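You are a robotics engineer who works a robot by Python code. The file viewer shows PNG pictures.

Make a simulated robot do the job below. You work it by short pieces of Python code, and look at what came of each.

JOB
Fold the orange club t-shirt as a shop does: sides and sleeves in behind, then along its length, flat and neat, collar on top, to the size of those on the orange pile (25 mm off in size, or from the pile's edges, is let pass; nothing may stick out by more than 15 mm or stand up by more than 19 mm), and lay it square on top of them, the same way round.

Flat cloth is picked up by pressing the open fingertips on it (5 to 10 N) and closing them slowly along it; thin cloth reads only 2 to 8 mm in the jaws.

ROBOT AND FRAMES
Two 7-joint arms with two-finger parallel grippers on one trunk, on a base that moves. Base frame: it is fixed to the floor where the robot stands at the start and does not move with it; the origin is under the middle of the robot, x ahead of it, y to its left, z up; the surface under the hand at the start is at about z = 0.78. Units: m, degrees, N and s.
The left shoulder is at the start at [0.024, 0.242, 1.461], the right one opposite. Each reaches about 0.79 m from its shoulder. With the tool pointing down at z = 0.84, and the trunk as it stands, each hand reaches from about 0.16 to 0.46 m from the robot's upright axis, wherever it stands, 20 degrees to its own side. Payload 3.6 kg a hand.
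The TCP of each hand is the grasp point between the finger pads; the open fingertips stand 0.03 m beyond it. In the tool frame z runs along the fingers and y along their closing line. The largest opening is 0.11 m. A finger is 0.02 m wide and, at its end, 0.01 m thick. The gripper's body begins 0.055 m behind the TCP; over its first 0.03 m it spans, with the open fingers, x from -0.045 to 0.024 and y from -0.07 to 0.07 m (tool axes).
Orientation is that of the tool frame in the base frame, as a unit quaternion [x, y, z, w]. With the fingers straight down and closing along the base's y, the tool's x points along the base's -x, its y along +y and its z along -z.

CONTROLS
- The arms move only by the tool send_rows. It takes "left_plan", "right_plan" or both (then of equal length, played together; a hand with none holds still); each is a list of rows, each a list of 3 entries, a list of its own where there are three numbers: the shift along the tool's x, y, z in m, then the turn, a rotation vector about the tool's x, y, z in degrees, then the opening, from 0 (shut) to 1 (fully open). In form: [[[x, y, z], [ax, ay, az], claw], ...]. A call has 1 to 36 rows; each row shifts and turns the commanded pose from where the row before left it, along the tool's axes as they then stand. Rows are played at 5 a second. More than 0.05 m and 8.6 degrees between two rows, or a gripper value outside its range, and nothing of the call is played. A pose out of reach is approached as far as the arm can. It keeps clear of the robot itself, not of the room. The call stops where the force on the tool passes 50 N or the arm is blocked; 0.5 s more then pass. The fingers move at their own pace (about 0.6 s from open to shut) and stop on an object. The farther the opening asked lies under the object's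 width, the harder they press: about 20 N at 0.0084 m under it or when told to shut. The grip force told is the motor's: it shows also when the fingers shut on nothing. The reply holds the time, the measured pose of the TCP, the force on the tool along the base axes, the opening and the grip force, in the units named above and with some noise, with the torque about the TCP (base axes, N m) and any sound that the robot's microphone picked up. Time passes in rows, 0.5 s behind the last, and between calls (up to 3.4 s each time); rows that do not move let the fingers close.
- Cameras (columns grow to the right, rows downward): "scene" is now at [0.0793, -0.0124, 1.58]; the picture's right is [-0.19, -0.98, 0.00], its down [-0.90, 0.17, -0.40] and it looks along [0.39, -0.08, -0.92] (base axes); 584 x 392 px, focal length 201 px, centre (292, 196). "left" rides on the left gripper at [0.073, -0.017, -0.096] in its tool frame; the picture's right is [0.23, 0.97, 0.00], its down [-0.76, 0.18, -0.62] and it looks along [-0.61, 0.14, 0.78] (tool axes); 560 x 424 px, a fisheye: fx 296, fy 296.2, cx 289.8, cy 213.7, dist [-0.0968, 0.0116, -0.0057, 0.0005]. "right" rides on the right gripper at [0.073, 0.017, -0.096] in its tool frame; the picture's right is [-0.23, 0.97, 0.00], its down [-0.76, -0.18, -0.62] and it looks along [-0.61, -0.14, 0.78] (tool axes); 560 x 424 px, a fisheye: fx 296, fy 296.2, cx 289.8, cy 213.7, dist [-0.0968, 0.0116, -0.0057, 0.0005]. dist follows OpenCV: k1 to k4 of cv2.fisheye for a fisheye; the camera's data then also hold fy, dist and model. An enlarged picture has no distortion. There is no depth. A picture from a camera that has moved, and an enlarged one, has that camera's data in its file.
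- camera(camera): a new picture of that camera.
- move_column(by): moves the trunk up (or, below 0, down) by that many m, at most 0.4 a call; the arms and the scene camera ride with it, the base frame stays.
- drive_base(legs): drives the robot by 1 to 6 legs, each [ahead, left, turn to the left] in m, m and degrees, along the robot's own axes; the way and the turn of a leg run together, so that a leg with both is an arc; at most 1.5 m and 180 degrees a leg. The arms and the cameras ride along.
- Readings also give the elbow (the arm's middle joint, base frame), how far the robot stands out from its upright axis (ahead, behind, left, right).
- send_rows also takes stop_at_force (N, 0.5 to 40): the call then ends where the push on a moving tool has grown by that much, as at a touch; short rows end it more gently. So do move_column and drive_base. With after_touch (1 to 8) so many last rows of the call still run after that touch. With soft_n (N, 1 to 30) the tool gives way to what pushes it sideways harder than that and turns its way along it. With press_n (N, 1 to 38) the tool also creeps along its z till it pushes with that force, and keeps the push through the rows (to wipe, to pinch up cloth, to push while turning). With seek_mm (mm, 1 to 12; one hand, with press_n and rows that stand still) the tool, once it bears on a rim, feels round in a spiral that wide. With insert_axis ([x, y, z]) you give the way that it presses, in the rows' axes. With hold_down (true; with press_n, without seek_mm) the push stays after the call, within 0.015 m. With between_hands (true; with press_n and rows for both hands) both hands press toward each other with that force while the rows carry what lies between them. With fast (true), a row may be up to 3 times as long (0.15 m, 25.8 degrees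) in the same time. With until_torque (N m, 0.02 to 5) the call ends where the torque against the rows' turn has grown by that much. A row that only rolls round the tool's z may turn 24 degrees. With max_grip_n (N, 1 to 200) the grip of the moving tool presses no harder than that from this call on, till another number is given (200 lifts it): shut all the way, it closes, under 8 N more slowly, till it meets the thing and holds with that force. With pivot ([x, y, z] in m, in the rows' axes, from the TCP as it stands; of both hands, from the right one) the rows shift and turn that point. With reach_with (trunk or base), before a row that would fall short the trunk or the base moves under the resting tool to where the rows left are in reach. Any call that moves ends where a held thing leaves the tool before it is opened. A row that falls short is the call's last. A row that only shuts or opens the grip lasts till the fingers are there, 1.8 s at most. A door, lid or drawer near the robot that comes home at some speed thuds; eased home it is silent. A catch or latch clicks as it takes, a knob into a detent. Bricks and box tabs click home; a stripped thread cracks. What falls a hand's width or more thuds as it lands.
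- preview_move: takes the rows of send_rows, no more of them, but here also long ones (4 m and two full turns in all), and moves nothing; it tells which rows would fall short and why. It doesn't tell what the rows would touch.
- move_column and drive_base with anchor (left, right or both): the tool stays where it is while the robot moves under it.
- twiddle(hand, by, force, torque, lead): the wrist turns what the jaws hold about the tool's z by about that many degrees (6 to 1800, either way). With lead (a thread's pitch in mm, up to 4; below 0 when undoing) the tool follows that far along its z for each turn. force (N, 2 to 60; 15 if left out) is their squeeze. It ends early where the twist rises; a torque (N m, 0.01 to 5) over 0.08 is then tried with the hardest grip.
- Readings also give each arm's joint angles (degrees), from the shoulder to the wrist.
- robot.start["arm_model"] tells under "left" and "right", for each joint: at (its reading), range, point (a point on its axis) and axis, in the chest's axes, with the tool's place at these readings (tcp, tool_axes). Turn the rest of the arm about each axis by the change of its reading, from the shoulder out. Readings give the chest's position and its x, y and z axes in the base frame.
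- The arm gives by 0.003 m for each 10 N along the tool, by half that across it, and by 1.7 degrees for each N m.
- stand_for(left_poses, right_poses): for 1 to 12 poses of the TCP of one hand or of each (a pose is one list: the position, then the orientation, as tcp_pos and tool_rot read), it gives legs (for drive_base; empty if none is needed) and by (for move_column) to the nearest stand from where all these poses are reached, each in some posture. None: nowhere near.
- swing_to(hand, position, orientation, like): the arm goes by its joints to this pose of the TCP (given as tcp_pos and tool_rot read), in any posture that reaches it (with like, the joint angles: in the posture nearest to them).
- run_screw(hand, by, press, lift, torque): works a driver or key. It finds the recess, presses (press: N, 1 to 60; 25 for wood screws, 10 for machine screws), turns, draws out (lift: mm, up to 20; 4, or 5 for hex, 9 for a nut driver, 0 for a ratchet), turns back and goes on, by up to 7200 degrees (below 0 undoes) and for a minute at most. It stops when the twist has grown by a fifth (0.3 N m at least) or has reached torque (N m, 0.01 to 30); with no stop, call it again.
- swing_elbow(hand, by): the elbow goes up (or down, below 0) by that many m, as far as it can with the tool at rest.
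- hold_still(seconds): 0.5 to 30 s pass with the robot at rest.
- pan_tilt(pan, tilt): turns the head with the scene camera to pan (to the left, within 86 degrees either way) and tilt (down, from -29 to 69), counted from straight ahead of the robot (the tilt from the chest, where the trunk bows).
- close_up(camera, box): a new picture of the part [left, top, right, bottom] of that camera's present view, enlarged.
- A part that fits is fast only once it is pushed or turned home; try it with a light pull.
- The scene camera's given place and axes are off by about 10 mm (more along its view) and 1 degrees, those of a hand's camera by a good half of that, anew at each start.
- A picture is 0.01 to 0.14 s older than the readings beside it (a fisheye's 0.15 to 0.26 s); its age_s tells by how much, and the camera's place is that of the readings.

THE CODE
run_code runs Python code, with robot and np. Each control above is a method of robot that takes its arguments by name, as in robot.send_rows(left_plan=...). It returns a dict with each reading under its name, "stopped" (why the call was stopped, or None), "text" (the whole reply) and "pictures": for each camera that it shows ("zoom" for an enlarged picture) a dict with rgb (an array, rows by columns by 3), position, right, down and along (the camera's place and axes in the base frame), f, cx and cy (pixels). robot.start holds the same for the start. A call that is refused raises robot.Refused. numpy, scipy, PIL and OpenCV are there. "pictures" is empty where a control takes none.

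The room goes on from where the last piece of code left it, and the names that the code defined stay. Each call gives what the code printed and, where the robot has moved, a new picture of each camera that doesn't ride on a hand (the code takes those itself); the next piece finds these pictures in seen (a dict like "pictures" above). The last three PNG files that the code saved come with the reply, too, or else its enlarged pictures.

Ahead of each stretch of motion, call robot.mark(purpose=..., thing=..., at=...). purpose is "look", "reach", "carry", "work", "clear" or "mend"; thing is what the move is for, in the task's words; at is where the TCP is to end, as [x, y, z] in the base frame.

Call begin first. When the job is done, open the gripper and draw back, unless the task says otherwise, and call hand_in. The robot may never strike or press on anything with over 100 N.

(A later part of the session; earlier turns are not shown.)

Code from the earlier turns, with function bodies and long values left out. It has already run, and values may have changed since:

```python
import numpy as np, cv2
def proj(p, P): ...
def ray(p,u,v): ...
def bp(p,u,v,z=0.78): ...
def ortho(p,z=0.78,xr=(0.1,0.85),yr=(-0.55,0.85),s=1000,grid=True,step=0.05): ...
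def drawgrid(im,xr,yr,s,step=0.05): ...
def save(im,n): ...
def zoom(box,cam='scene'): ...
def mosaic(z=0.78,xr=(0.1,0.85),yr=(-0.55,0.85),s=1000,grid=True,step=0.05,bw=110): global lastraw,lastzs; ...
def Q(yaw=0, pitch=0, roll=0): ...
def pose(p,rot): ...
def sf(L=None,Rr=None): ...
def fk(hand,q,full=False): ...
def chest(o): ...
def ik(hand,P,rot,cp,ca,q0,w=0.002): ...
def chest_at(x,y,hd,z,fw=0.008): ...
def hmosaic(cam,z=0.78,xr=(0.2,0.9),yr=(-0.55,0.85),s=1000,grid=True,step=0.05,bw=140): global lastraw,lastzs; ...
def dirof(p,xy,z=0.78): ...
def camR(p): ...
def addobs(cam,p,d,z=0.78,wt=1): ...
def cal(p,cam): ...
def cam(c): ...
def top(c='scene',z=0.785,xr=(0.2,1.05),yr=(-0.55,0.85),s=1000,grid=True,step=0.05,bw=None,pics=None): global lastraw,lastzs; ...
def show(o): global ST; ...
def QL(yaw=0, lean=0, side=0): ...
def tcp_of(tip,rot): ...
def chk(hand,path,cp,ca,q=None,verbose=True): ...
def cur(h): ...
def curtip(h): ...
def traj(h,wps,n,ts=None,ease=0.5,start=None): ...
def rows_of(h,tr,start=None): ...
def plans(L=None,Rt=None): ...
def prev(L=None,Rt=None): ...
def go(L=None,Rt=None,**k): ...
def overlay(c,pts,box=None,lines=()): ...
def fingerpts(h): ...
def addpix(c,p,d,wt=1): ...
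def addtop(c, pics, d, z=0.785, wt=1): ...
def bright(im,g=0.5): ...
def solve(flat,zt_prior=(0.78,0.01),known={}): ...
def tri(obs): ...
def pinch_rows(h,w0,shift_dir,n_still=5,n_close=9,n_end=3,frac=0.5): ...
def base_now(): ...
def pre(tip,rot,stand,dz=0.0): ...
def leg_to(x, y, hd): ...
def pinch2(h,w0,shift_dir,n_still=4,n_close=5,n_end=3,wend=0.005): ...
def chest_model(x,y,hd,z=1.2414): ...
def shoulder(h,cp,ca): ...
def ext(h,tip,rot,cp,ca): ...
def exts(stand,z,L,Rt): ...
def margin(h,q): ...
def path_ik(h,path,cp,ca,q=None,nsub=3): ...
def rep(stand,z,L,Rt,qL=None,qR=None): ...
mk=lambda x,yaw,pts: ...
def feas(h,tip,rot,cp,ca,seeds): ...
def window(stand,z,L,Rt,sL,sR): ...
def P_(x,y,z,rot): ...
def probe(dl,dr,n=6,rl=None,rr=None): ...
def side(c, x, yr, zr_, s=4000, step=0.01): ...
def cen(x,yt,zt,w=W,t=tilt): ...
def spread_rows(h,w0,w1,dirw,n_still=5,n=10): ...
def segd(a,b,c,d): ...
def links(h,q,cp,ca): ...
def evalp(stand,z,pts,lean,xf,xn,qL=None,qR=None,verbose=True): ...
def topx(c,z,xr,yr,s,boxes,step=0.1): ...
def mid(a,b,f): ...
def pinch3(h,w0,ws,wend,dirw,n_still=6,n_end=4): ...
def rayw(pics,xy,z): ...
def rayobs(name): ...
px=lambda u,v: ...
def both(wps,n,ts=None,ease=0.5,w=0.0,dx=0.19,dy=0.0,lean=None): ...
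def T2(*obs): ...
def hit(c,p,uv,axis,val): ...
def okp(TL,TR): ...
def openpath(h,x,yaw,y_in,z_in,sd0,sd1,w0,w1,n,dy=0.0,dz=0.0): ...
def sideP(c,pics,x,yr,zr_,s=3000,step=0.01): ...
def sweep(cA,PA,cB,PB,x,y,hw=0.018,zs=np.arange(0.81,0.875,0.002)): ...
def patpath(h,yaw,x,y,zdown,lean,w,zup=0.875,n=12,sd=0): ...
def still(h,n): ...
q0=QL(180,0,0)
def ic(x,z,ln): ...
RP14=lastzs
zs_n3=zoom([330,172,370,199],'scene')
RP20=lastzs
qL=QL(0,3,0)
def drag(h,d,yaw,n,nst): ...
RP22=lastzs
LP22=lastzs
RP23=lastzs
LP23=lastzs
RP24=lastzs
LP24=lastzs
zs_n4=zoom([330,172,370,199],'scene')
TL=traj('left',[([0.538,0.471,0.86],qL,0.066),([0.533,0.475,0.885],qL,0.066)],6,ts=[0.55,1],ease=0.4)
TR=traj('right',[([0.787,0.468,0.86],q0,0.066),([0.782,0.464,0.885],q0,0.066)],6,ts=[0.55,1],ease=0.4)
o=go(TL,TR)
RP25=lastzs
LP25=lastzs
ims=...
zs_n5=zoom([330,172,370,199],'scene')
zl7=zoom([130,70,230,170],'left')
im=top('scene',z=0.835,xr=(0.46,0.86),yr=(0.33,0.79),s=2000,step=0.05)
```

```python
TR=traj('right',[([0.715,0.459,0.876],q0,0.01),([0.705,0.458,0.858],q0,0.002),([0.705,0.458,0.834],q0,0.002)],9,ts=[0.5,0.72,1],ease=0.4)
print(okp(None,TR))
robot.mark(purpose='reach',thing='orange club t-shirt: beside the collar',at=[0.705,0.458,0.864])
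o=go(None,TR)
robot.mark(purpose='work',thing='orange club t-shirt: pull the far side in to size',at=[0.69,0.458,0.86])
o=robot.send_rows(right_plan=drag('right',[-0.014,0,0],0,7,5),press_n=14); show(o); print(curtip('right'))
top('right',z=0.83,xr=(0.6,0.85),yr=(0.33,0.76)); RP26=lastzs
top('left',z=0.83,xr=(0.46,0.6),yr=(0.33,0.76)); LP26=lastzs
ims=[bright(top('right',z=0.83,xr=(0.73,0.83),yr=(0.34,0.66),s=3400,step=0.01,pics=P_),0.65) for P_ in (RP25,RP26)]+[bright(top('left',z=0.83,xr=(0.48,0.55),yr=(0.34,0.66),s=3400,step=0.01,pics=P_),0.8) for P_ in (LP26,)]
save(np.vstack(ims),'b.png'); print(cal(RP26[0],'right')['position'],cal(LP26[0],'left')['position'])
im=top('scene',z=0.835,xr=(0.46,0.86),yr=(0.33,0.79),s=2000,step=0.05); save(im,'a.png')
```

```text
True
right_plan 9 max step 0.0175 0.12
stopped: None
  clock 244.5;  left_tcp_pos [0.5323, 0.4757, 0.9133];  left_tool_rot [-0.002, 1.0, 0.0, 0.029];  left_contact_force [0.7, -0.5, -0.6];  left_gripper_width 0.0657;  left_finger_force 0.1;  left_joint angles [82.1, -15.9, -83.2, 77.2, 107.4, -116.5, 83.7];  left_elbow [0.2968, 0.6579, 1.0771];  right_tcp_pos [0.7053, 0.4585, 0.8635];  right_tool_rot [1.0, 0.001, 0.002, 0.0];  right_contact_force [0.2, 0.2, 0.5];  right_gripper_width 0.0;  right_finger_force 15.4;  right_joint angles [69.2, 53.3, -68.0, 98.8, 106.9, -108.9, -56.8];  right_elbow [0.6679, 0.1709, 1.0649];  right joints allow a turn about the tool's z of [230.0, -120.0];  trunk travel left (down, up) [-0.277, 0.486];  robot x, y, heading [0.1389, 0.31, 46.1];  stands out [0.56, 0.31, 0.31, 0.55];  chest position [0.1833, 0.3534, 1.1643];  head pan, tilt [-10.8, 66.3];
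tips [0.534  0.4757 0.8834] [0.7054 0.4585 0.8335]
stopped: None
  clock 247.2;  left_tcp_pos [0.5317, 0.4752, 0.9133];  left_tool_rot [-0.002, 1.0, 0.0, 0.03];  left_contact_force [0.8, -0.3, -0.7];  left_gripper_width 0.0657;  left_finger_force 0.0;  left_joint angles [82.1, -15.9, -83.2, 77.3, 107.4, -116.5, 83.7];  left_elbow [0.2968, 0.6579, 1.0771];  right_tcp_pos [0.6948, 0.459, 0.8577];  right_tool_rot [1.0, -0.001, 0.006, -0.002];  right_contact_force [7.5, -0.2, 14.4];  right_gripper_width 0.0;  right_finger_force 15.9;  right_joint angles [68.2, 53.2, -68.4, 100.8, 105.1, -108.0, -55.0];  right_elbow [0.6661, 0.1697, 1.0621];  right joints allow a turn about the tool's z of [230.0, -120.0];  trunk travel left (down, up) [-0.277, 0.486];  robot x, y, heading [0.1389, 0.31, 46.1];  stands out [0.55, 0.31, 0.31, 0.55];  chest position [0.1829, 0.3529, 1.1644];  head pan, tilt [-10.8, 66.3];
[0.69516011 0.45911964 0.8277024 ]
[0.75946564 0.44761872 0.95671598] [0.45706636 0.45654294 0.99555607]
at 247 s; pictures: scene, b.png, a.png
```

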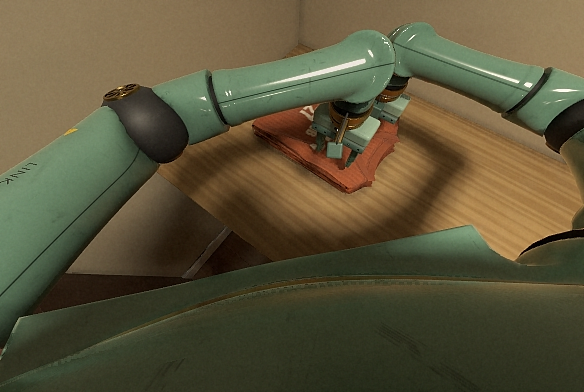

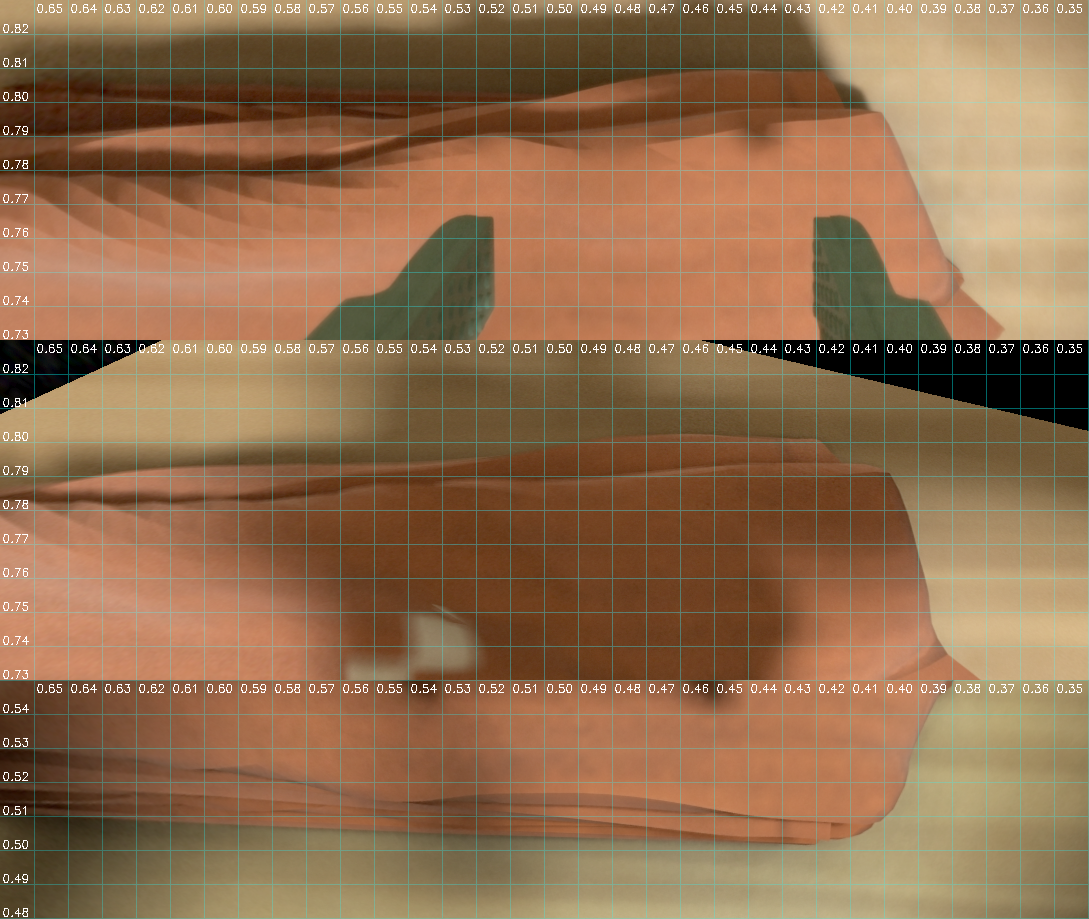

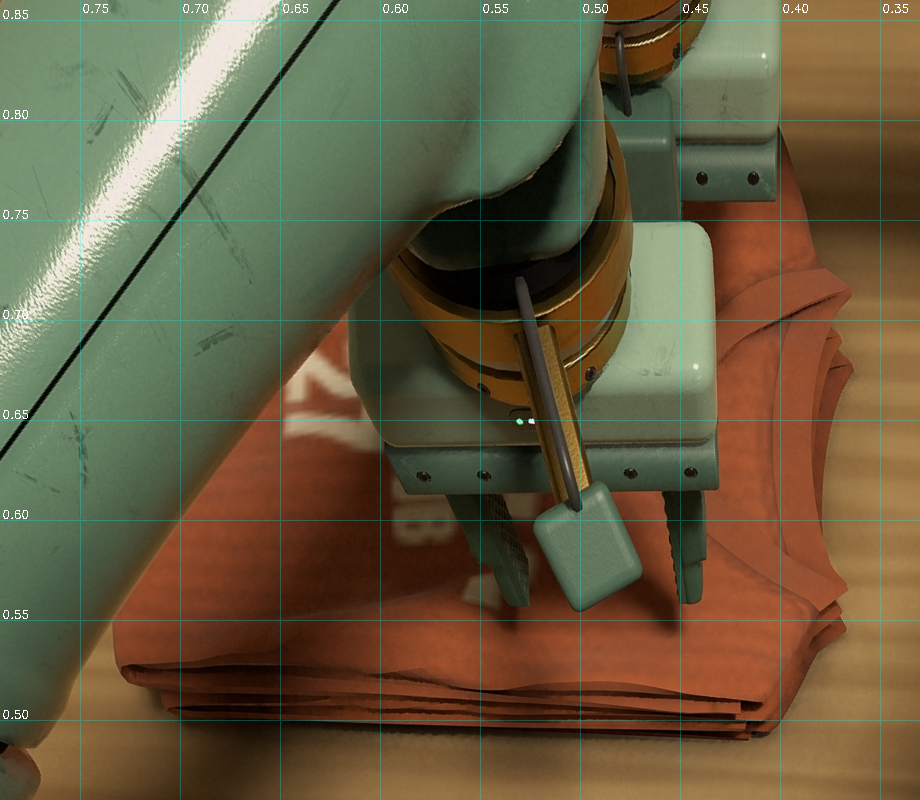

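```python
o=robot.send_rows(right_plan=drag('right',[-0.008,0,0],0,4,0),press_n=14); show(o); print(curtip('right'))
top('right',z=0.83,xr=(0.6,0.85),yr=(0.33,0.76)); RP27=lastzs
t=curtip('right')
TR=traj('right',[([t[0],t[1],0.85],q0,0.002),([0.72,0.458,0.885],q0,0.03),([0.775,0.458,0.895],q0,0.06)],10,ts=[0.4,0.68,1],ease=0.4)
TL=traj('left',[([0.525,0.50,0.90],qL,0.066),([0.49,0.58,0.92],QL(0,5,0),0.07),([0.45,0.66,0.94],QL(0,8,0),0.08)],10,ts=[0.3,0.62,1],ease=0.4)
print(okp(TL,TR))
robot.mark(purpose='clear',thing='orange club t-shirt',at=[0.775,0.458,0.925])
o=go(TL,TR)
top('right',z=0.83,xr=(0.6,0.85),yr=(0.33,0.76)); RP28=lastzs
ims=[bright(top('right',z=0.83,xr=(0.73,0.83),yr=(0.34,0.66),s=3400,step=0.01,pics=P_),0.65) for P_ in (RP25,RP27,RP28)]
save(np.vstack(ims),'b.png'); print(cal(RP27[0],'right')['position'],cal(RP28[0],'right')['position'])
im=top('scene',z=0.835,xr=(0.46,0.86),yr=(0.33,0.79),s=2000,step=0.05); save(im,'a.png'); SP28=lastzs
zl8=zoom([35,90,260,315],'left'); save(bright(zl8['rgb'],0.8),'c.png')
```

```text
stopped: None
  clock 248.6;  left_tcp_pos [0.5317, 0.4752, 0.9134];  left_tool_rot [-0.002, 1.0, 0.0, 0.03];  left_contact_force [0.8, -0.3, -0.5];  left_gripper_width 0.0657;  left_finger_force 0.0;  left_joint angles [82.1, -15.9, -83.2, 77.3, 107.4, -116.5, 83.7];  left_elbow [0.2968, 0.6579, 1.0771];  right_tcp_pos [0.6868, 0.4585, 0.8577];  right_tool_rot [1.0, -0.002, 0.007, -0.002];  right_contact_force [8.1, -0.5, 14.7];  right_gripper_width 0.0;  right_finger_force 15.8;  right_joint angles [68.1, 53.4, -68.7, 102.4, 104.9, -108.1, -53.3];  right_elbow [0.6658, 0.1698, 1.0612];  right joints allow a turn about the tool's z of [230.0, -120.0];  trunk travel left (down, up) [-0.277, 0.486];  robot x, y, heading [0.1389, 0.31, 46.1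];  stands out [0.54, 0.31, 0.31, 0.55];  chest position [0.1829, 0.3529, 1.1644];  head pan, tilt [-10.8, 66.3];
[0.68722022 0.45861915 0.82770318]
True
left_plan 10 max step 0.0412 0.97
right_plan 10 max step 0.028 0.27
stopped: None
  clock 251.2;  left_tcp_pos [0.4468, 0.6608, 0.9693];  left_tool_rot [0.003, 0.998, 0.0, 0.066];  left_contact_force [0.2, -0.4, -0.5];  left_gripper_width 0.0796;  left_finger_force 0.1;  left_joint angles [85.8, 18.6, -74.0, 103.3, 116.4, -120.7, 75.5];  left_elbow [0.1752, 0.8, 1.0939];  right_tcp_pos [0.7723, 0.4573, 0.9176];  right_tool_rot [1.0, 0.003, -0.008, 0.0];  right_contact_force [0.3, 0.0, 0.2];  right_gripper_width 0.0598;  right_finger_force 0.1;  right_joint angles [77.2, 52.2, -65.4, 85.2, 116.1, -117.3, -65.2];  right_elbow [0.676, 0.186, 1.0901];  left joints allow a turn about the tool's z of [270.0, -150.0];  right joints allow a turn about the tool's z of [250.0, -120.0];  trunk travel left (down, up) [-0.277, 0.486];  robot x, y, heading [0.1389, 0.31, 46.1];  stands out [0.6, 0.31, 0.38, 0.54];  chest position [0.1837, 0.3535, 1.1631];  head pan, tilt [-10.8, 66.3];
tips [0.4508 0.6608 0.9396] [0.7718 0.4573 0.8876]
[0.75136985 0.44732263 0.9569138 ] [0.83966844 0.44688651 1.01485127]
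at 251 s; pictures: scene, b.png, a.png, c.png
```

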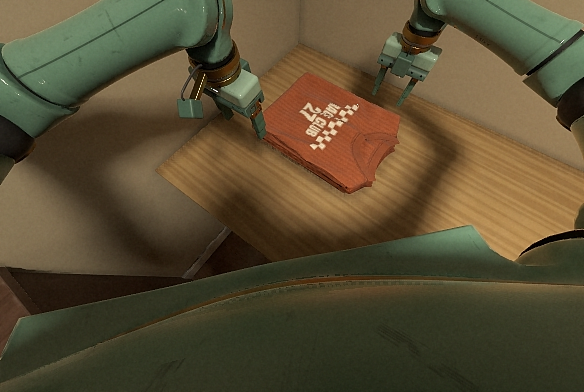

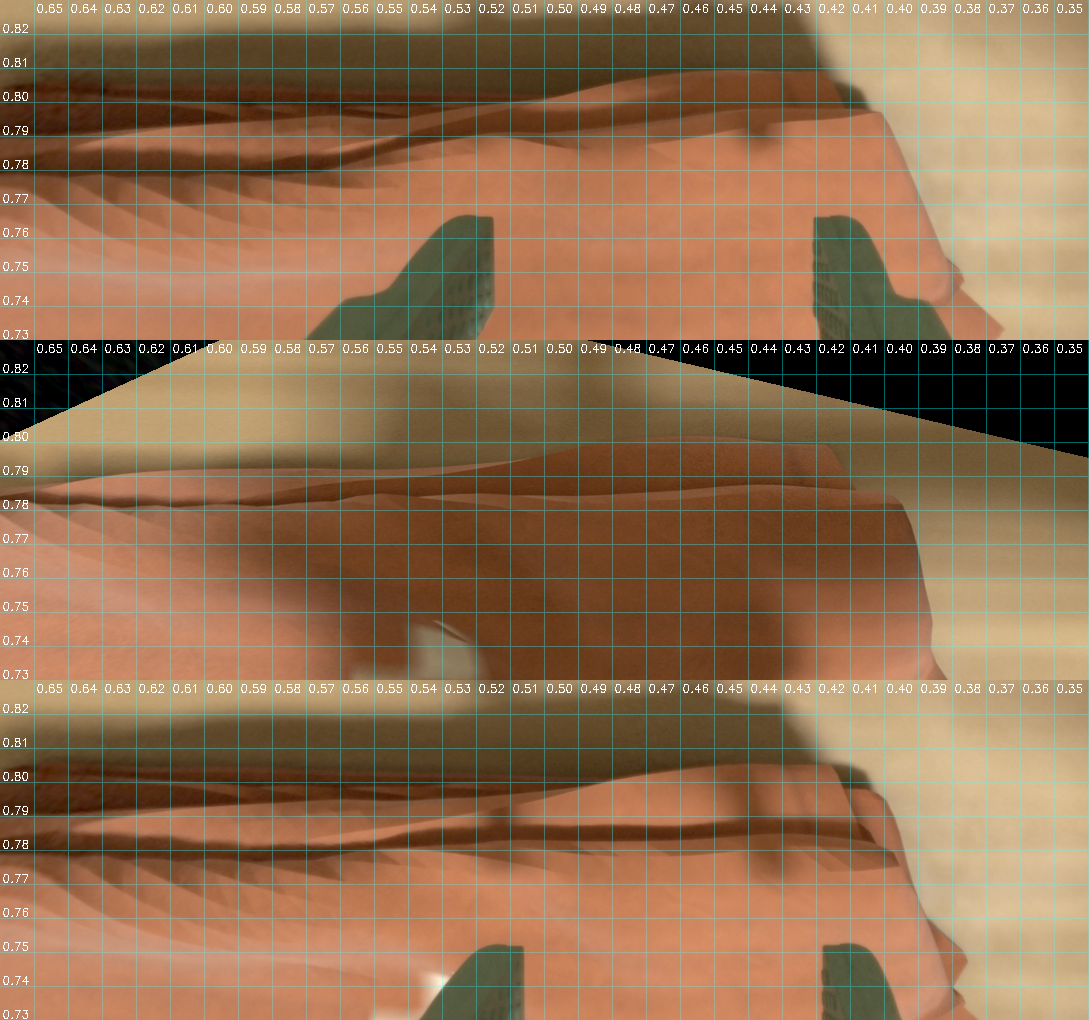

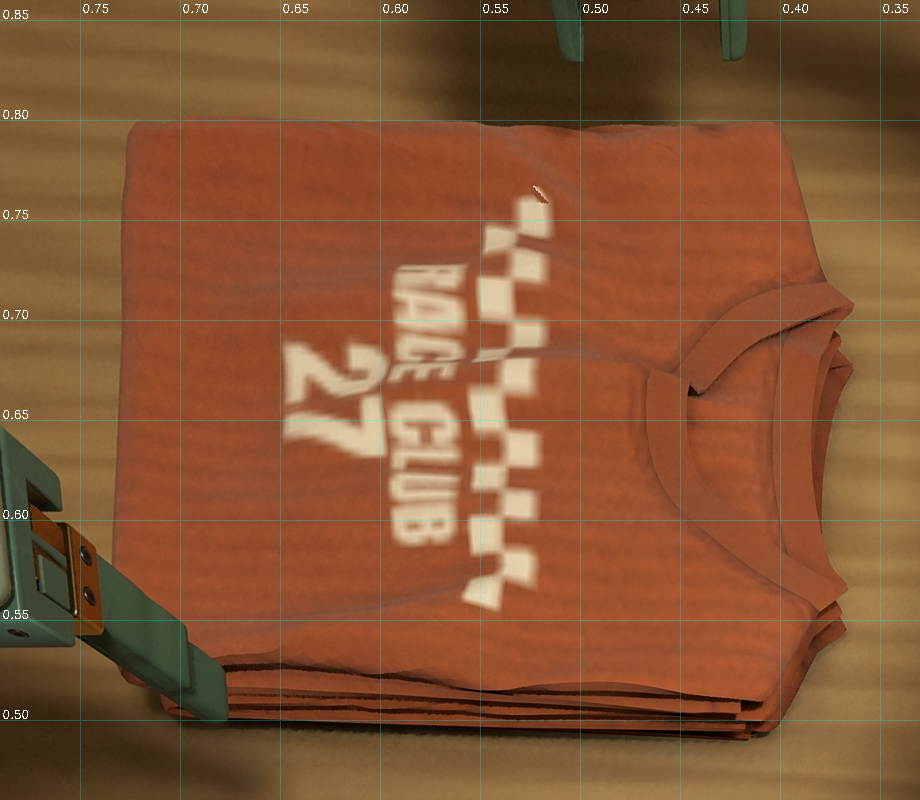

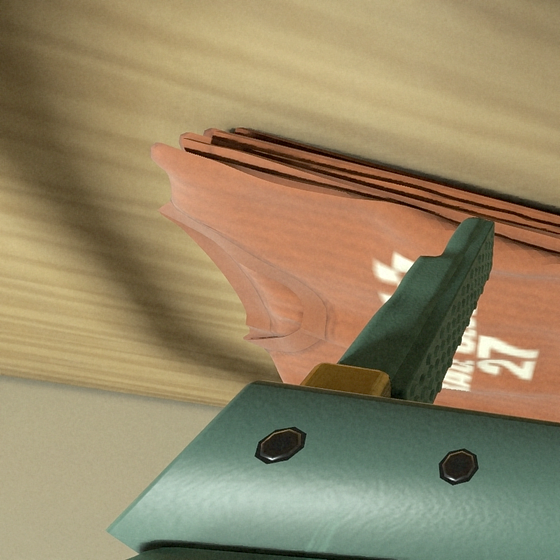

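```python
TR=traj('right',[([0.798,0.449,0.868],q0,0.03),([0.802,0.448,0.843],q0,0.024),([0.798,0.448,0.8325],q0,0.024),([0.784,0.448,0.8315],q0,0.024)],11,ts=[0.3,0.52,0.72,1],ease=0.4)
print(okp(None,TR))
robot.mark(purpose='reach',thing='orange club t-shirt: hem flap',at=[0.784,0.448,0.8615])
o=go(None,TR)
robot.mark(purpose='work',thing='orange club t-shirt: roll the hem fold in',at=[0.76,0.448,0.857])
o=robot.send_rows(right_plan=drag('right',[-0.015,0,0],0,6,5),press_n=4); show(o); print(curtip('right'))
top('right',z=0.83,xr=(0.6,0.85),yr=(0.33,0.76)); RP29=lastzs
ims=[bright(top('right',z=0.83,xr=(0.73,0.83),yr=(0.34,0.66),s=3400,step=0.01,pics=P_),0.6) for P_ in (RP28,RP29)]
save(np.vstack(ims),'b.png'); print(cal(RP29[0],'right')['position'])
im=top('scene',z=0.835,xr=(0.46,0.86),yr=(0.33,0.79),s=2000,step=0.05); save(im,'a.png')
```

```text
True
right_plan 11 max step 0.0152 0.29
stopped: None
  clock 253.7;  left_tcp_pos [0.4466, 0.6606, 0.9696];  left_tool_rot [0.003, 0.998, 0.0, 0.065];  left_contact_force [0.0, -0.7, -0.6];  left_gripper_width 0.0796;  left_finger_force 0.0;  left_joint angles [85.9, 18.6, -74.1, 103.4, 116.5, -120.8, 75.7];  left_elbow [0.176, 0.7999, 1.0949];  right_tcp_pos [0.7841, 0.4481, 0.8609];  right_tool_rot [1.0, -0.001, 0.001, 0.001];  right_contact_force [0.5, 0.3, 0.1];  right_gripper_width 0.0232;  right_finger_force 0.1;  right_joint angles [70.0, 51.2, -63.8, 81.3, 106.5, -108.6, -72.9];  right_elbow [0.669, 0.1831, 1.0639];  right joints allow a turn about the tool's z of [250.0, -100.0];  trunk travel left (down, up) [-0.277, 0.486];  robot x, y, heading [0.1389, 0.31, 46.1];  stands out [0.6, 0.31, 0.38, 0.54];  chest position [0.1836, 0.3536, 1.1631];  head pan, tilt [-10.8, 66.3];
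tips [0.4505 0.6606 0.9399] [0.7842 0.448  0.8309]
stopped: None
  clock 256.2;  left_tcp_pos [0.4466, 0.6606, 0.9695];  left_tool_rot [0.003, 0.998, 0.0, 0.065];  left_contact_force [0.3, -0.6, -0.4];  left_gripper_width 0.0796;  left_finger_force 0.0;  left_joint angles [85.9, 18.6, -74.1, 103.4, 116.4, -120.8, 75.7];  left_elbow [0.176, 0.7999, 1.0949];  right_tcp_pos [0.7705, 0.4485, 0.8575];  right_tool_rot [1.0, -0.002, 0.003, 0.0];  right_contact_force [2.5, -0.4, 3.7];  right_gripper_width 0.0232;  right_finger_force 0.0;  right_joint angles [69.0, 52.0, -64.2, 84.9, 105.9, -108.0, -70.2];  right_elbow [0.668, 0.178, 1.062];  right joints allow a turn about the tool's z of [250.0, -100.0];  trunk travel left (down, up) [-0.277, 0.486];  robot x, y, heading [0.1389, 0.31, 46.1];  stands out [0.59, 0.31, 0.38, 0.54];  chest position [0.1835, 0.3536, 1.1631];  head pan, tilt [-10.8, 66.3];
[0.77068    0.44849964 0.82750054]
[0.8357911  0.4373374  0.95622285]
at 256 s; pictures: scene, b.png, a.png
```

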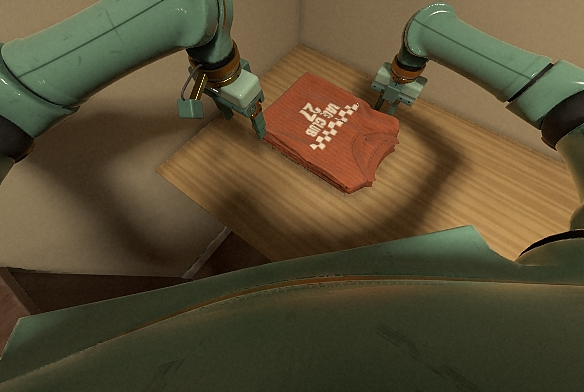

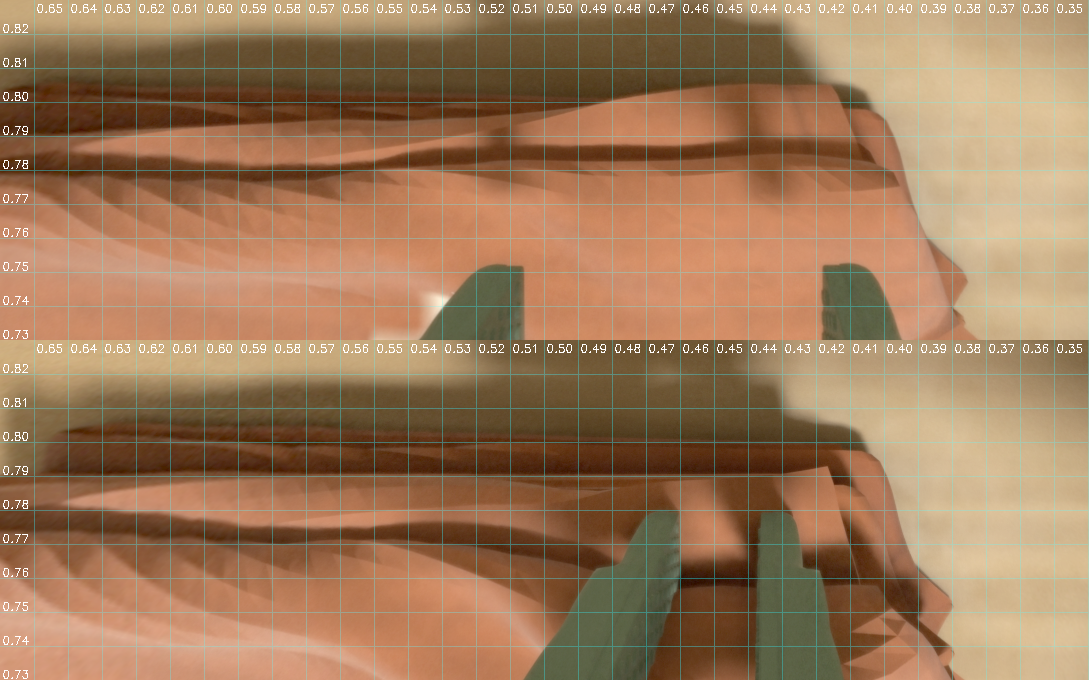

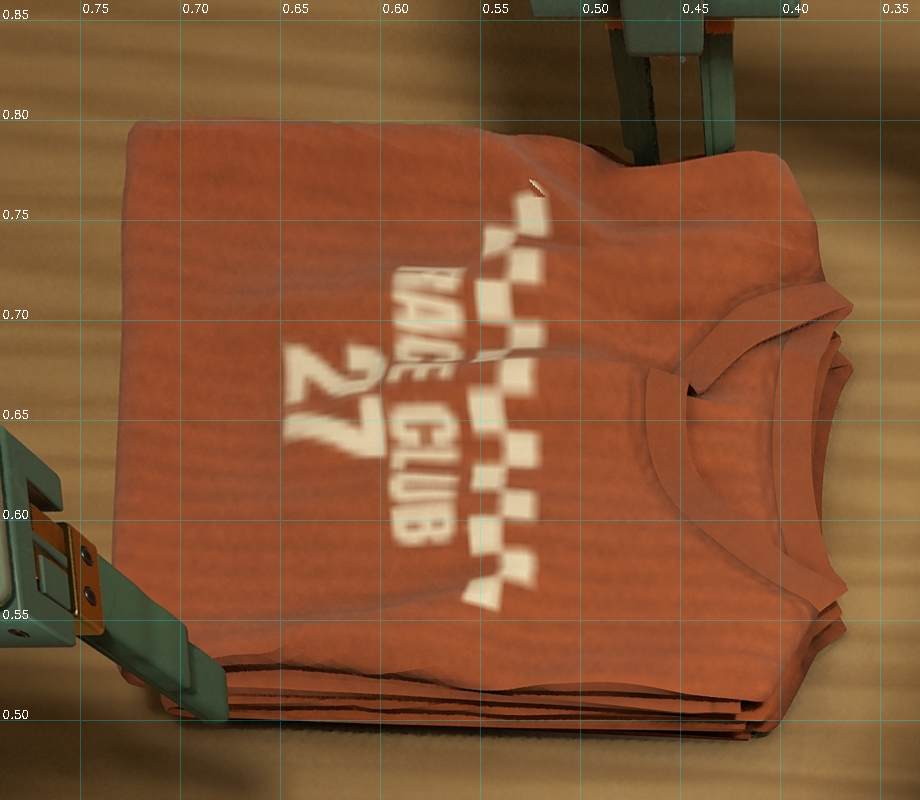

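```python
zr_=zoom([300,90,480,270],'right'); save(bright(zr_['rgb'],0.55),'a.png')
zc=zoom([345,100,420,175],'scene'); save(bright(zc['rgb'],0.55),'b.png')
zl9=zoom([50,170,150,290],'left'); save(bright(zl9['rgb'],0.8),'c.png')
```

```text
at 256 s; pictures: a.png, b.png, c.png
```

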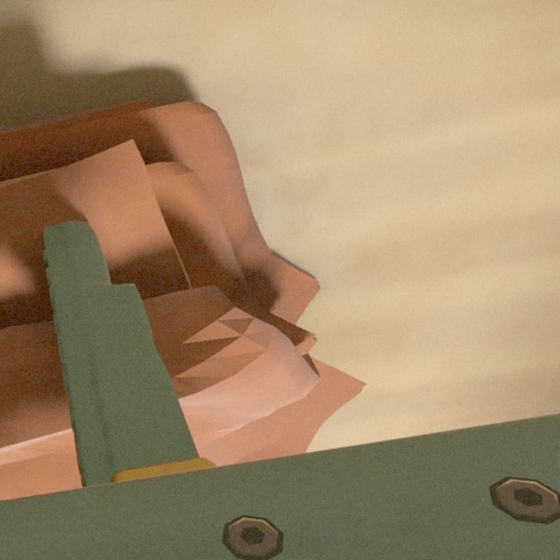

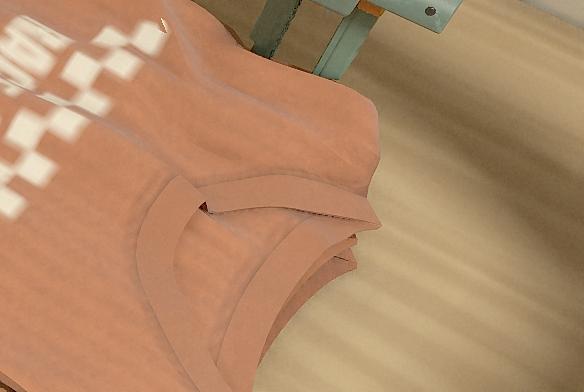

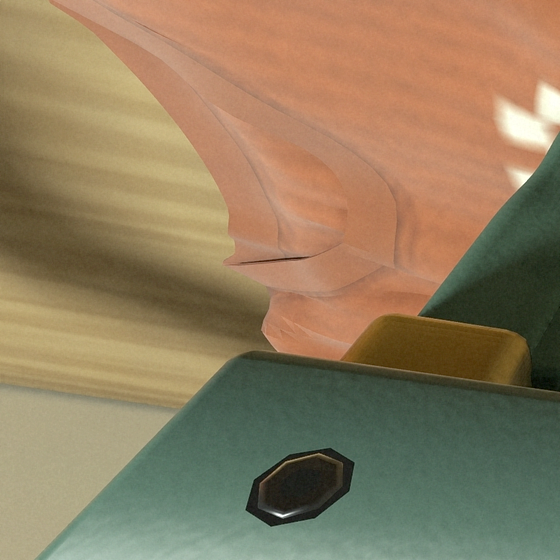

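```python
o=robot.send_rows(right_plan=drag('right',[-0.008,0,0],0,4,0),press_n=5); show(o); print(curtip('right'))
top('right',z=0.83,xr=(0.6,0.85),yr=(0.33,0.76)); RP30=lastzs
t=curtip('right')
TR=traj('right',[([t[0]+0.003,t[1],0.838],q0,0.024),([t[0]+0.022,t[1],0.856],q0,0.024),([0.79,0.452,0.888],q0,0.05)],8,ts=[0.3,0.62,1],ease=0.4)
robot.mark(purpose='clear',thing='orange club t-shirt',at=[0.79,0.452,0.918])
o=go(None,TR)
top('right',z=0.83,xr=(0.6,0.85),yr=(0.33,0.76)); RP31=lastzs
ims=[bright(top('right',z=0.83,xr=(0.73,0.83),yr=(0.34,0.66),s=3400,step=0.01,pics=P_),0.6) for P_ in (RP30,RP31)]
save(np.vstack(ims),'b.png'); print(cal(RP31[0],'right')['position'])
im=top('scene',z=0.835,xr=(0.46,0.86),yr=(0.33,0.79),s=2000,step=0.05); save(im,'a.png'); SP31=lastzs
zl9=zoom([50,170,150,290],'left'); save(bright(zl9['rgb'],0.8),'c.png')
```

```text
stopped: None
  clock 257.3;  left_tcp_pos [0.4465, 0.6605, 0.9696];  left_tool_rot [0.003, 0.998, 0.0, 0.065];  left_contact_force [0.1, -0.7, -0.4];  left_gripper_width 0.0796;  left_finger_force 0.0;  left_joint angles [85.9, 18.6, -74.1, 103.4, 116.4, -120.8, 75.7];  left_elbow [0.176, 0.7999, 1.0949];  right_tcp_pos [0.7629, 0.4487, 0.8573];  right_tool_rot [1.0, -0.002, 0.004, 0.0];  right_contact_force [3.6, -0.2, 5.2];  right_gripper_width 0.0232;  right_finger_force 0.1;  right_joint angles [68.7, 52.5, -64.5, 86.9, 105.8, -107.9, -68.7];  right_elbow [0.668, 0.175, 1.0622];  right joints allow a turn about the tool's z of [240.0, -100.0];  trunk travel left (down, up) [-0.277, 0.486];  robot x, y, heading [0.1389, 0.3101, 46.1];  stands out [0.59, 0.31, 0.38, 0.55];  chest position [0.1835, 0.3535, 1.1631];  head pan, tilt [-10.8, 66.3];
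[0.76314    0.44869952 0.82730096]
right_plan 8 max step 0.0147 0.19
stopped: None
  clock 259.3;  left_tcp_pos [0.4466, 0.6608, 0.9695];  left_tool_rot [0.003, 0.998, 0.0, 0.065];  left_contact_force [0.1, -0.5, -0.6];  left_gripper_width 0.0796;  left_finger_force 0.0;  left_joint angles [85.9, 18.6, -74.1, 103.4, 116.4, -120.8, 75.7];  left_elbow [0.176, 0.7999, 1.0949];  right_tcp_pos [0.7884, 0.4523, 0.9158];  right_tool_rot [1.0, -0.002, -0.005, 0.002];  right_contact_force [0.4, 0.4, 0.2];  right_gripper_width 0.0504;  right_finger_force 0.1;  right_joint angles [76.7, 51.8, -64.2, 81.9, 115.0, -117.4, -68.0];  right_elbow [0.676, 0.187, 1.0879];  right joints allow a turn about the tool's z of [250.0, -110.0];  trunk travel left (down, up) [-0.276, 0.487];  robot x, y, heading [0.1389, 0.31, 46.1];  stands out [0.61, 0.31, 0.38, 0.54];  chest position [0.1836, 0.3538, 1.1631];  head pan, tilt [-10.8, 66.3];
tips [0.4505 0.6608 0.9398] [0.7881 0.4522 0.8858]
[0.85500732 0.4416344  1.01328666]
at 259 s; pictures: scene, b.png, a.png, c.png
```

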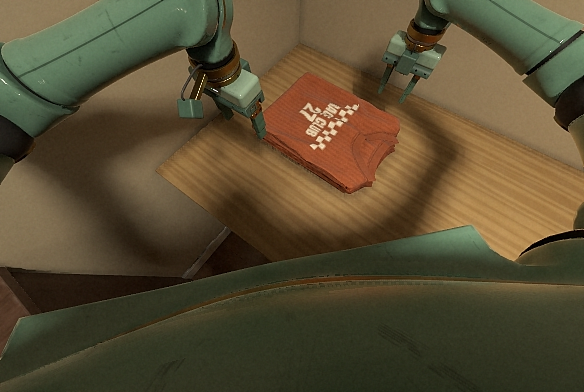

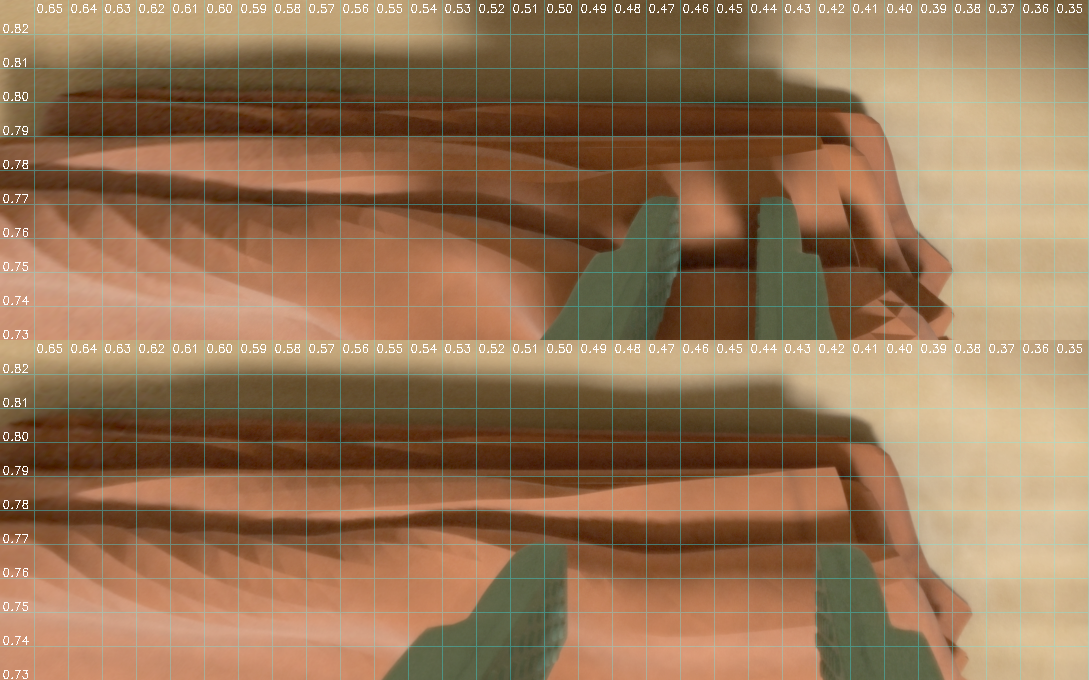

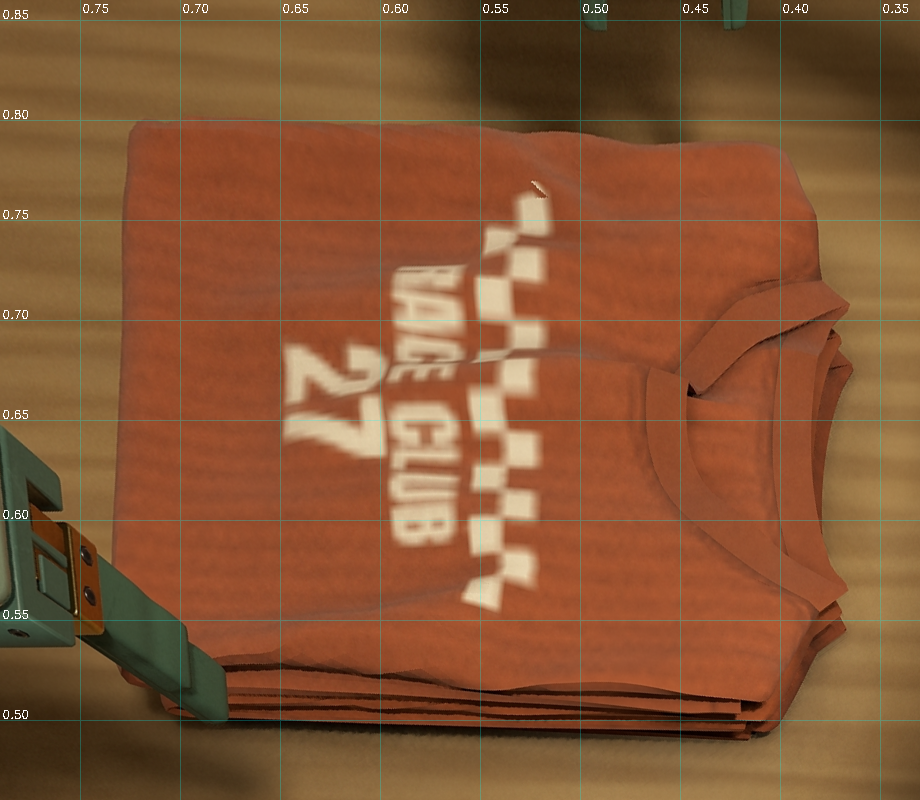

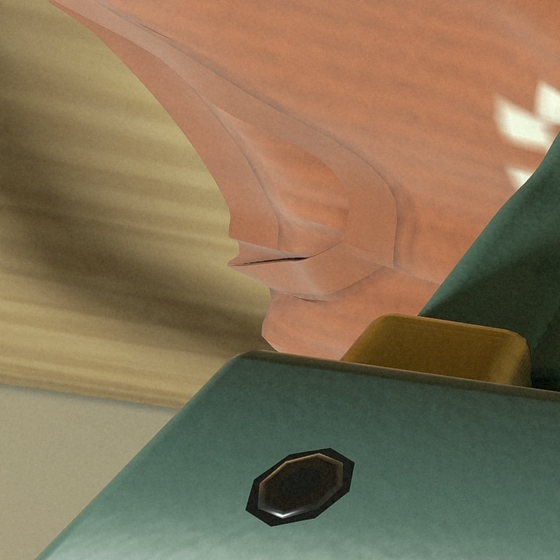

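```python
TR=traj('right',[([0.760,0.395,0.872],q0,0.008),([0.756,0.388,0.853],q0,0.002),([0.756,0.388,0.829],q0,0.002)],9,ts=[0.5,0.72,1],ease=0.4)
robot.mark(purpose='mend',thing='orange club t-shirt: draw the top half out flat',at=[0.775,0.388,0.855])
o=go(None,TR)
o=robot.send_rows(right_plan=drag('right',[0.016,0,0],0,6,4),press_n=2.5); show(o); print(curtip('right'))
top('right',z=0.83,xr=(0.6,0.85),yr=(0.33,0.76)); RP32=lastzs
ims=[bright(top('right',z=0.83,xr=(0.72,0.83),yr=(0.34,0.66),s=3400,step=0.01,pics=P_),0.6) for P_ in (RP31,RP32)]
save(np.vstack(ims),'b.png'); print(cal(RP32[0],'right')['position'])
im=top('scene',z=0.835,xr=(0.46,0.86),yr=(0.33,0.79),s=2000,step=0.05); save(im,'a.png')
```

```text
right_plan 9 max step 0.0168 0.19
stopped: None
  clock 261.5;  left_tcp_pos [0.4466, 0.6606, 0.9696];  left_tool_rot [0.003, 0.998, 0.0, 0.065];  left_contact_force [0.3, -0.5, -0.5];  left_gripper_width 0.0796;  left_finger_force 0.1;  left_joint angles [85.9, 18.6, -74.1, 103.4, 116.4, -120.8, 75.7];  left_elbow [0.176, 0.7999, 1.0949];  right_tcp_pos [0.7562, 0.3877, 0.8588];  right_tool_rot [1.0, 0.002, 0.001, -0.001];  right_contact_force [0.3, 0.1, 0.6];  right_gripper_width 0.0;  right_finger_force 15.4;  right_joint angles [64.0, 63.6, -63.1, 97.0, 106.9, -104.0, -71.2];  right_elbow [0.6609, 0.1149, 1.0759];  right joints allow a turn about the tool's z of [240.0, -100.0];  trunk travel left (down, up) [-0.276, 0.487];  robot x, y, heading [0.1389, 0.31, 46.1];  stands out [0.54, 0.31, 0.38, 0.58];  chest position [0.1836, 0.3536, 1.1631];  head pan, tilt [-10.8, 66.3];
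tips [0.4505 0.6606 0.9399] [0.7563 0.3878 0.8288]
stopped: None
  clock 263.8;  left_tcp_pos [0.4466, 0.6606, 0.9696];  left_tool_rot [0.003, 0.998, 0.0, 0.065];  left_contact_force [0.4, -0.5, -0.6];  left_gripper_width 0.0796;  left_finger_force 0.1;  left_joint angles [85.9, 18.6, -74.1, 103.4, 116.4, -120.8, 75.7];  left_elbow [0.176, 0.7999, 1.0949];  right_tcp_pos [0.7729, 0.3879, 0.8552];  right_tool_rot [1.0, 0.003, 0.0, -0.001];  right_contact_force [-0.5, -0.1, 1.6];  right_gripper_width 0.0;  right_finger_force 15.8;  right_joint angles [64.2, 62.3, -62.5, 92.5, 106.7, -103.9, -74.7];  right_elbow [0.662, 0.1209, 1.0731];  right joints allow a turn about the tool's z of [250.0, -100.0];  trunk travel left (down, up) [-0.276, 0.487];  robot x, y, heading [0.1389, 0.31, 46.1];  stands out [0.55, 0.31, 0.38, 0.58];  chest position [0.1836, 0.3537, 1.1631];  head pan, tilt [-10.8, 66.3];
[0.77289982 0.38796    0.82520006]
[0.83863679 0.37728278 0.95346688]
at 264 s; pictures: scene, b.png, a.png
```

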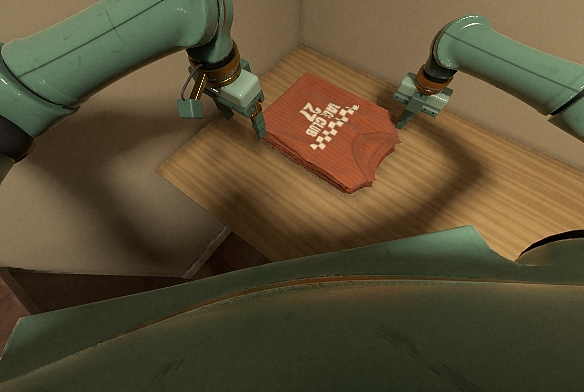

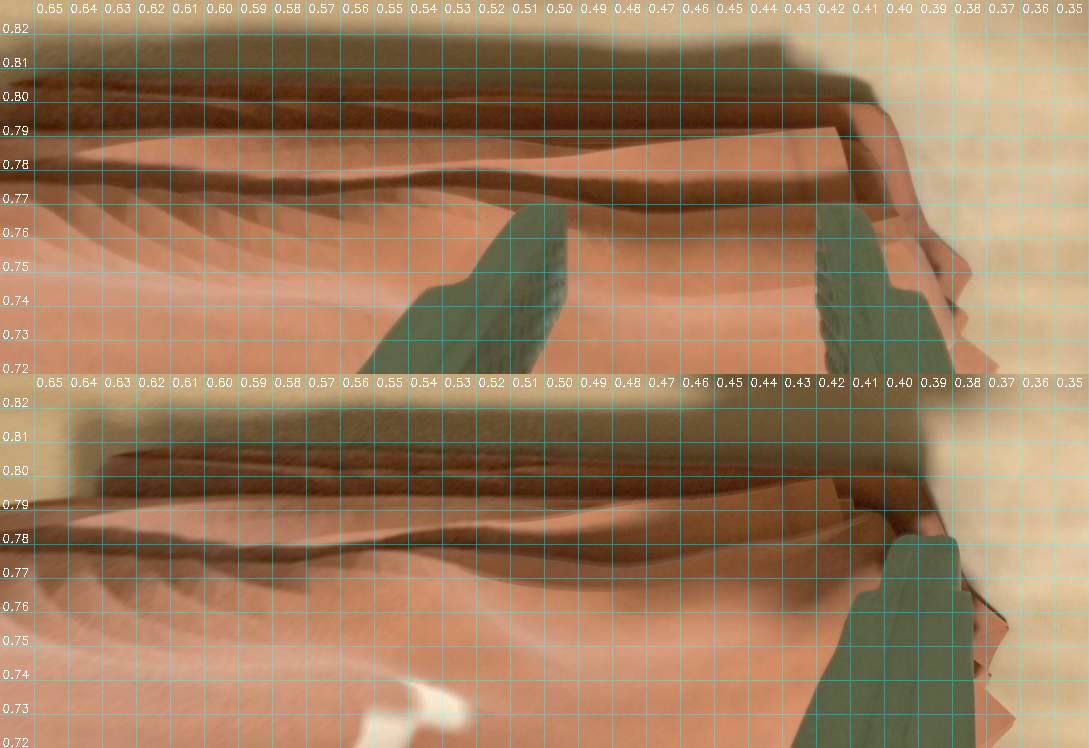

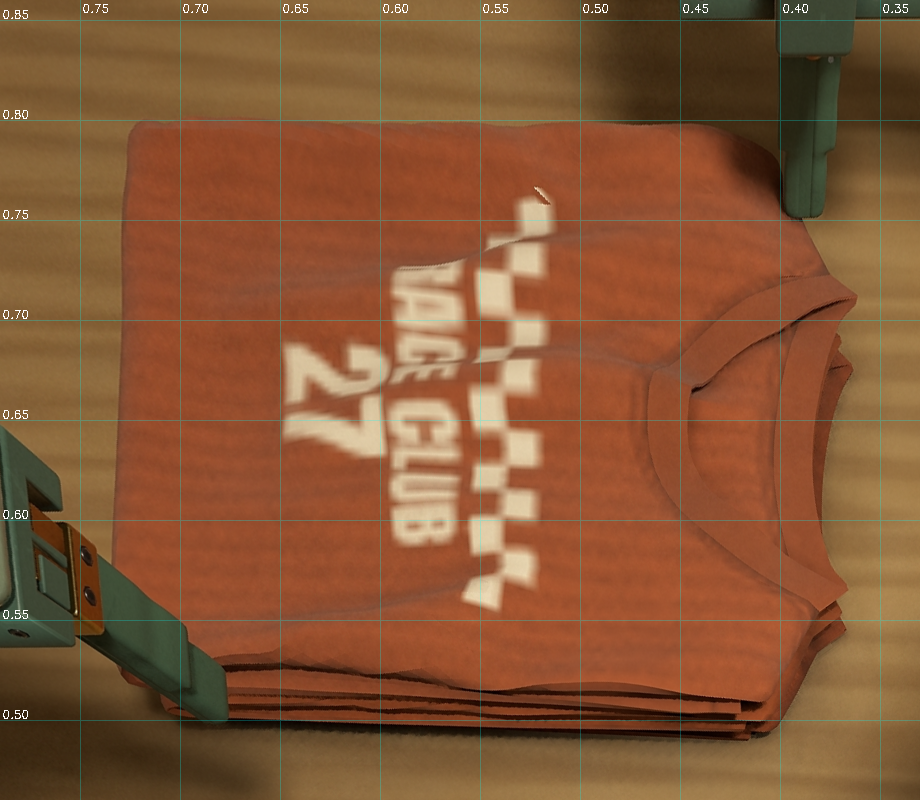

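```python
o=robot.send_rows(right_plan=drag('right',[0.008,0.001,0],0,3,0),press_n=2.5); show(o); print(curtip('right'))
top('right',z=0.83,xr=(0.6,0.85),yr=(0.33,0.76)); RP33=lastzs
t=curtip('right')
TR=traj('right',[([t[0],t[1],0.85],q0,0.002),([0.778,0.425,0.882],q0,0.025),([0.776,0.465,0.888],q0,0.045)],8,ts=[0.4,0.7,1],ease=0.4)
robot.mark(purpose='clear',thing='orange club t-shirt',at=[0.776,0.465,0.918])
o=go(None,TR)
top('right',z=0.83,xr=(0.6,0.85),yr=(0.33,0.76)); RP34=lastzs
ims=[bright(top('right',z=0.83,xr=(0.72,0.83),yr=(0.34,0.66),s=3400,step=0.01,pics=P_),0.6) for P_ in (RP33,RP34)]
save(np.vstack(ims),'b.png'); print(cal(RP34[0],'right')['position'])
im=top('scene',z=0.835,xr=(0.46,0.86),yr=(0.33,0.79),s=2000,step=0.05); save(im,'a.png'); SP34=lastzs
zl9=zoom([50,170,150,290],'left'); zc=zoom([345,100,420,175],'scene'); save(np.hstack([bright(zl9['rgb'],0.8)[:392],bright(zc['rgb'],0.55)]),'c.png')
```

```text
stopped: None
  clock 265.0;  left_tcp_pos [0.4465, 0.6606, 0.9696];  left_tool_rot [0.003, 0.998, 0.0, 0.065];  left_contact_force [0.3, -0.5, -0.8];  left_gripper_width 0.0796;  left_finger_force 0.0;  left_joint angles [85.9, 18.6, -74.1, 103.4, 116.4, -120.8, 75.7];  left_elbow [0.176, 0.7999, 1.0949];  right_tcp_pos [0.781, 0.3892, 0.8548];  right_tool_rot [1.0, 0.002, 0.001, -0.001];  right_contact_force [-0.3, -0.2, 1.4];  right_gripper_width 0.0;  right_finger_force 15.7;  right_joint angles [64.6, 61.5, -62.2, 90.3, 106.6, -104.0, -76.1];  right_elbow [0.6618, 0.1248, 1.0719];  right joints allow a turn about the tool's z of [250.0, -100.0];  trunk travel left (down, up) [-0.276, 0.487];  robot x, y, heading [0.1389, 0.31, 46.1];  stands out [0.56, 0.31, 0.38, 0.57];  chest position [0.1835, 0.3536, 1.1631];  head pan, tilt [-10.8, 66.3];
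[0.78105988 0.38926012 0.82480012]
right_plan 8 max step 0.0319 0.1
stopped: None
  clock 267.0;  left_tcp_pos [0.4467, 0.6608, 0.9695];  left_tool_rot [0.003, 0.998, 0.0, 0.065];  left_contact_force [0.5, -0.3, -0.8];  left_gripper_width 0.0796;  left_finger_force 0.0;  left_joint angles [85.9, 18.6, -74.1, 103.4, 116.4, -120.8, 75.7];  left_elbow [0.176, 0.7999, 1.0949];  right_tcp_pos [0.7761, 0.4644, 0.9174];  right_tool_rot [1.0, -0.001, -0.001, 0.0];  right_contact_force [0.5, 0.1, -0.1];  right_gripper_width 0.0445;  right_finger_force 0.1;  right_joint angles [76.9, 50.7, -64.4, 83.8, 114.6, -117.8, -65.0];  right_elbow [0.676, 0.193, 1.0869];  right joints allow a turn about the tool's z of [250.0, -110.0];  trunk travel left (down, up) [-0.276, 0.487];  robot x, y, heading [0.1389, 0.31, 46.1];  stands out [0.61, 0.31, 0.38, 0.54];  chest position [0.1837, 0.3539, 1.1631];  head pan, tilt [-10.8, 66.3];
tips [0.4506 0.6608 0.9398] [0.776  0.4644 0.8874]
[0.84197745 0.45341619 1.01546437]
at 267 s; pictures: scene, b.png, a.png, c.png
```

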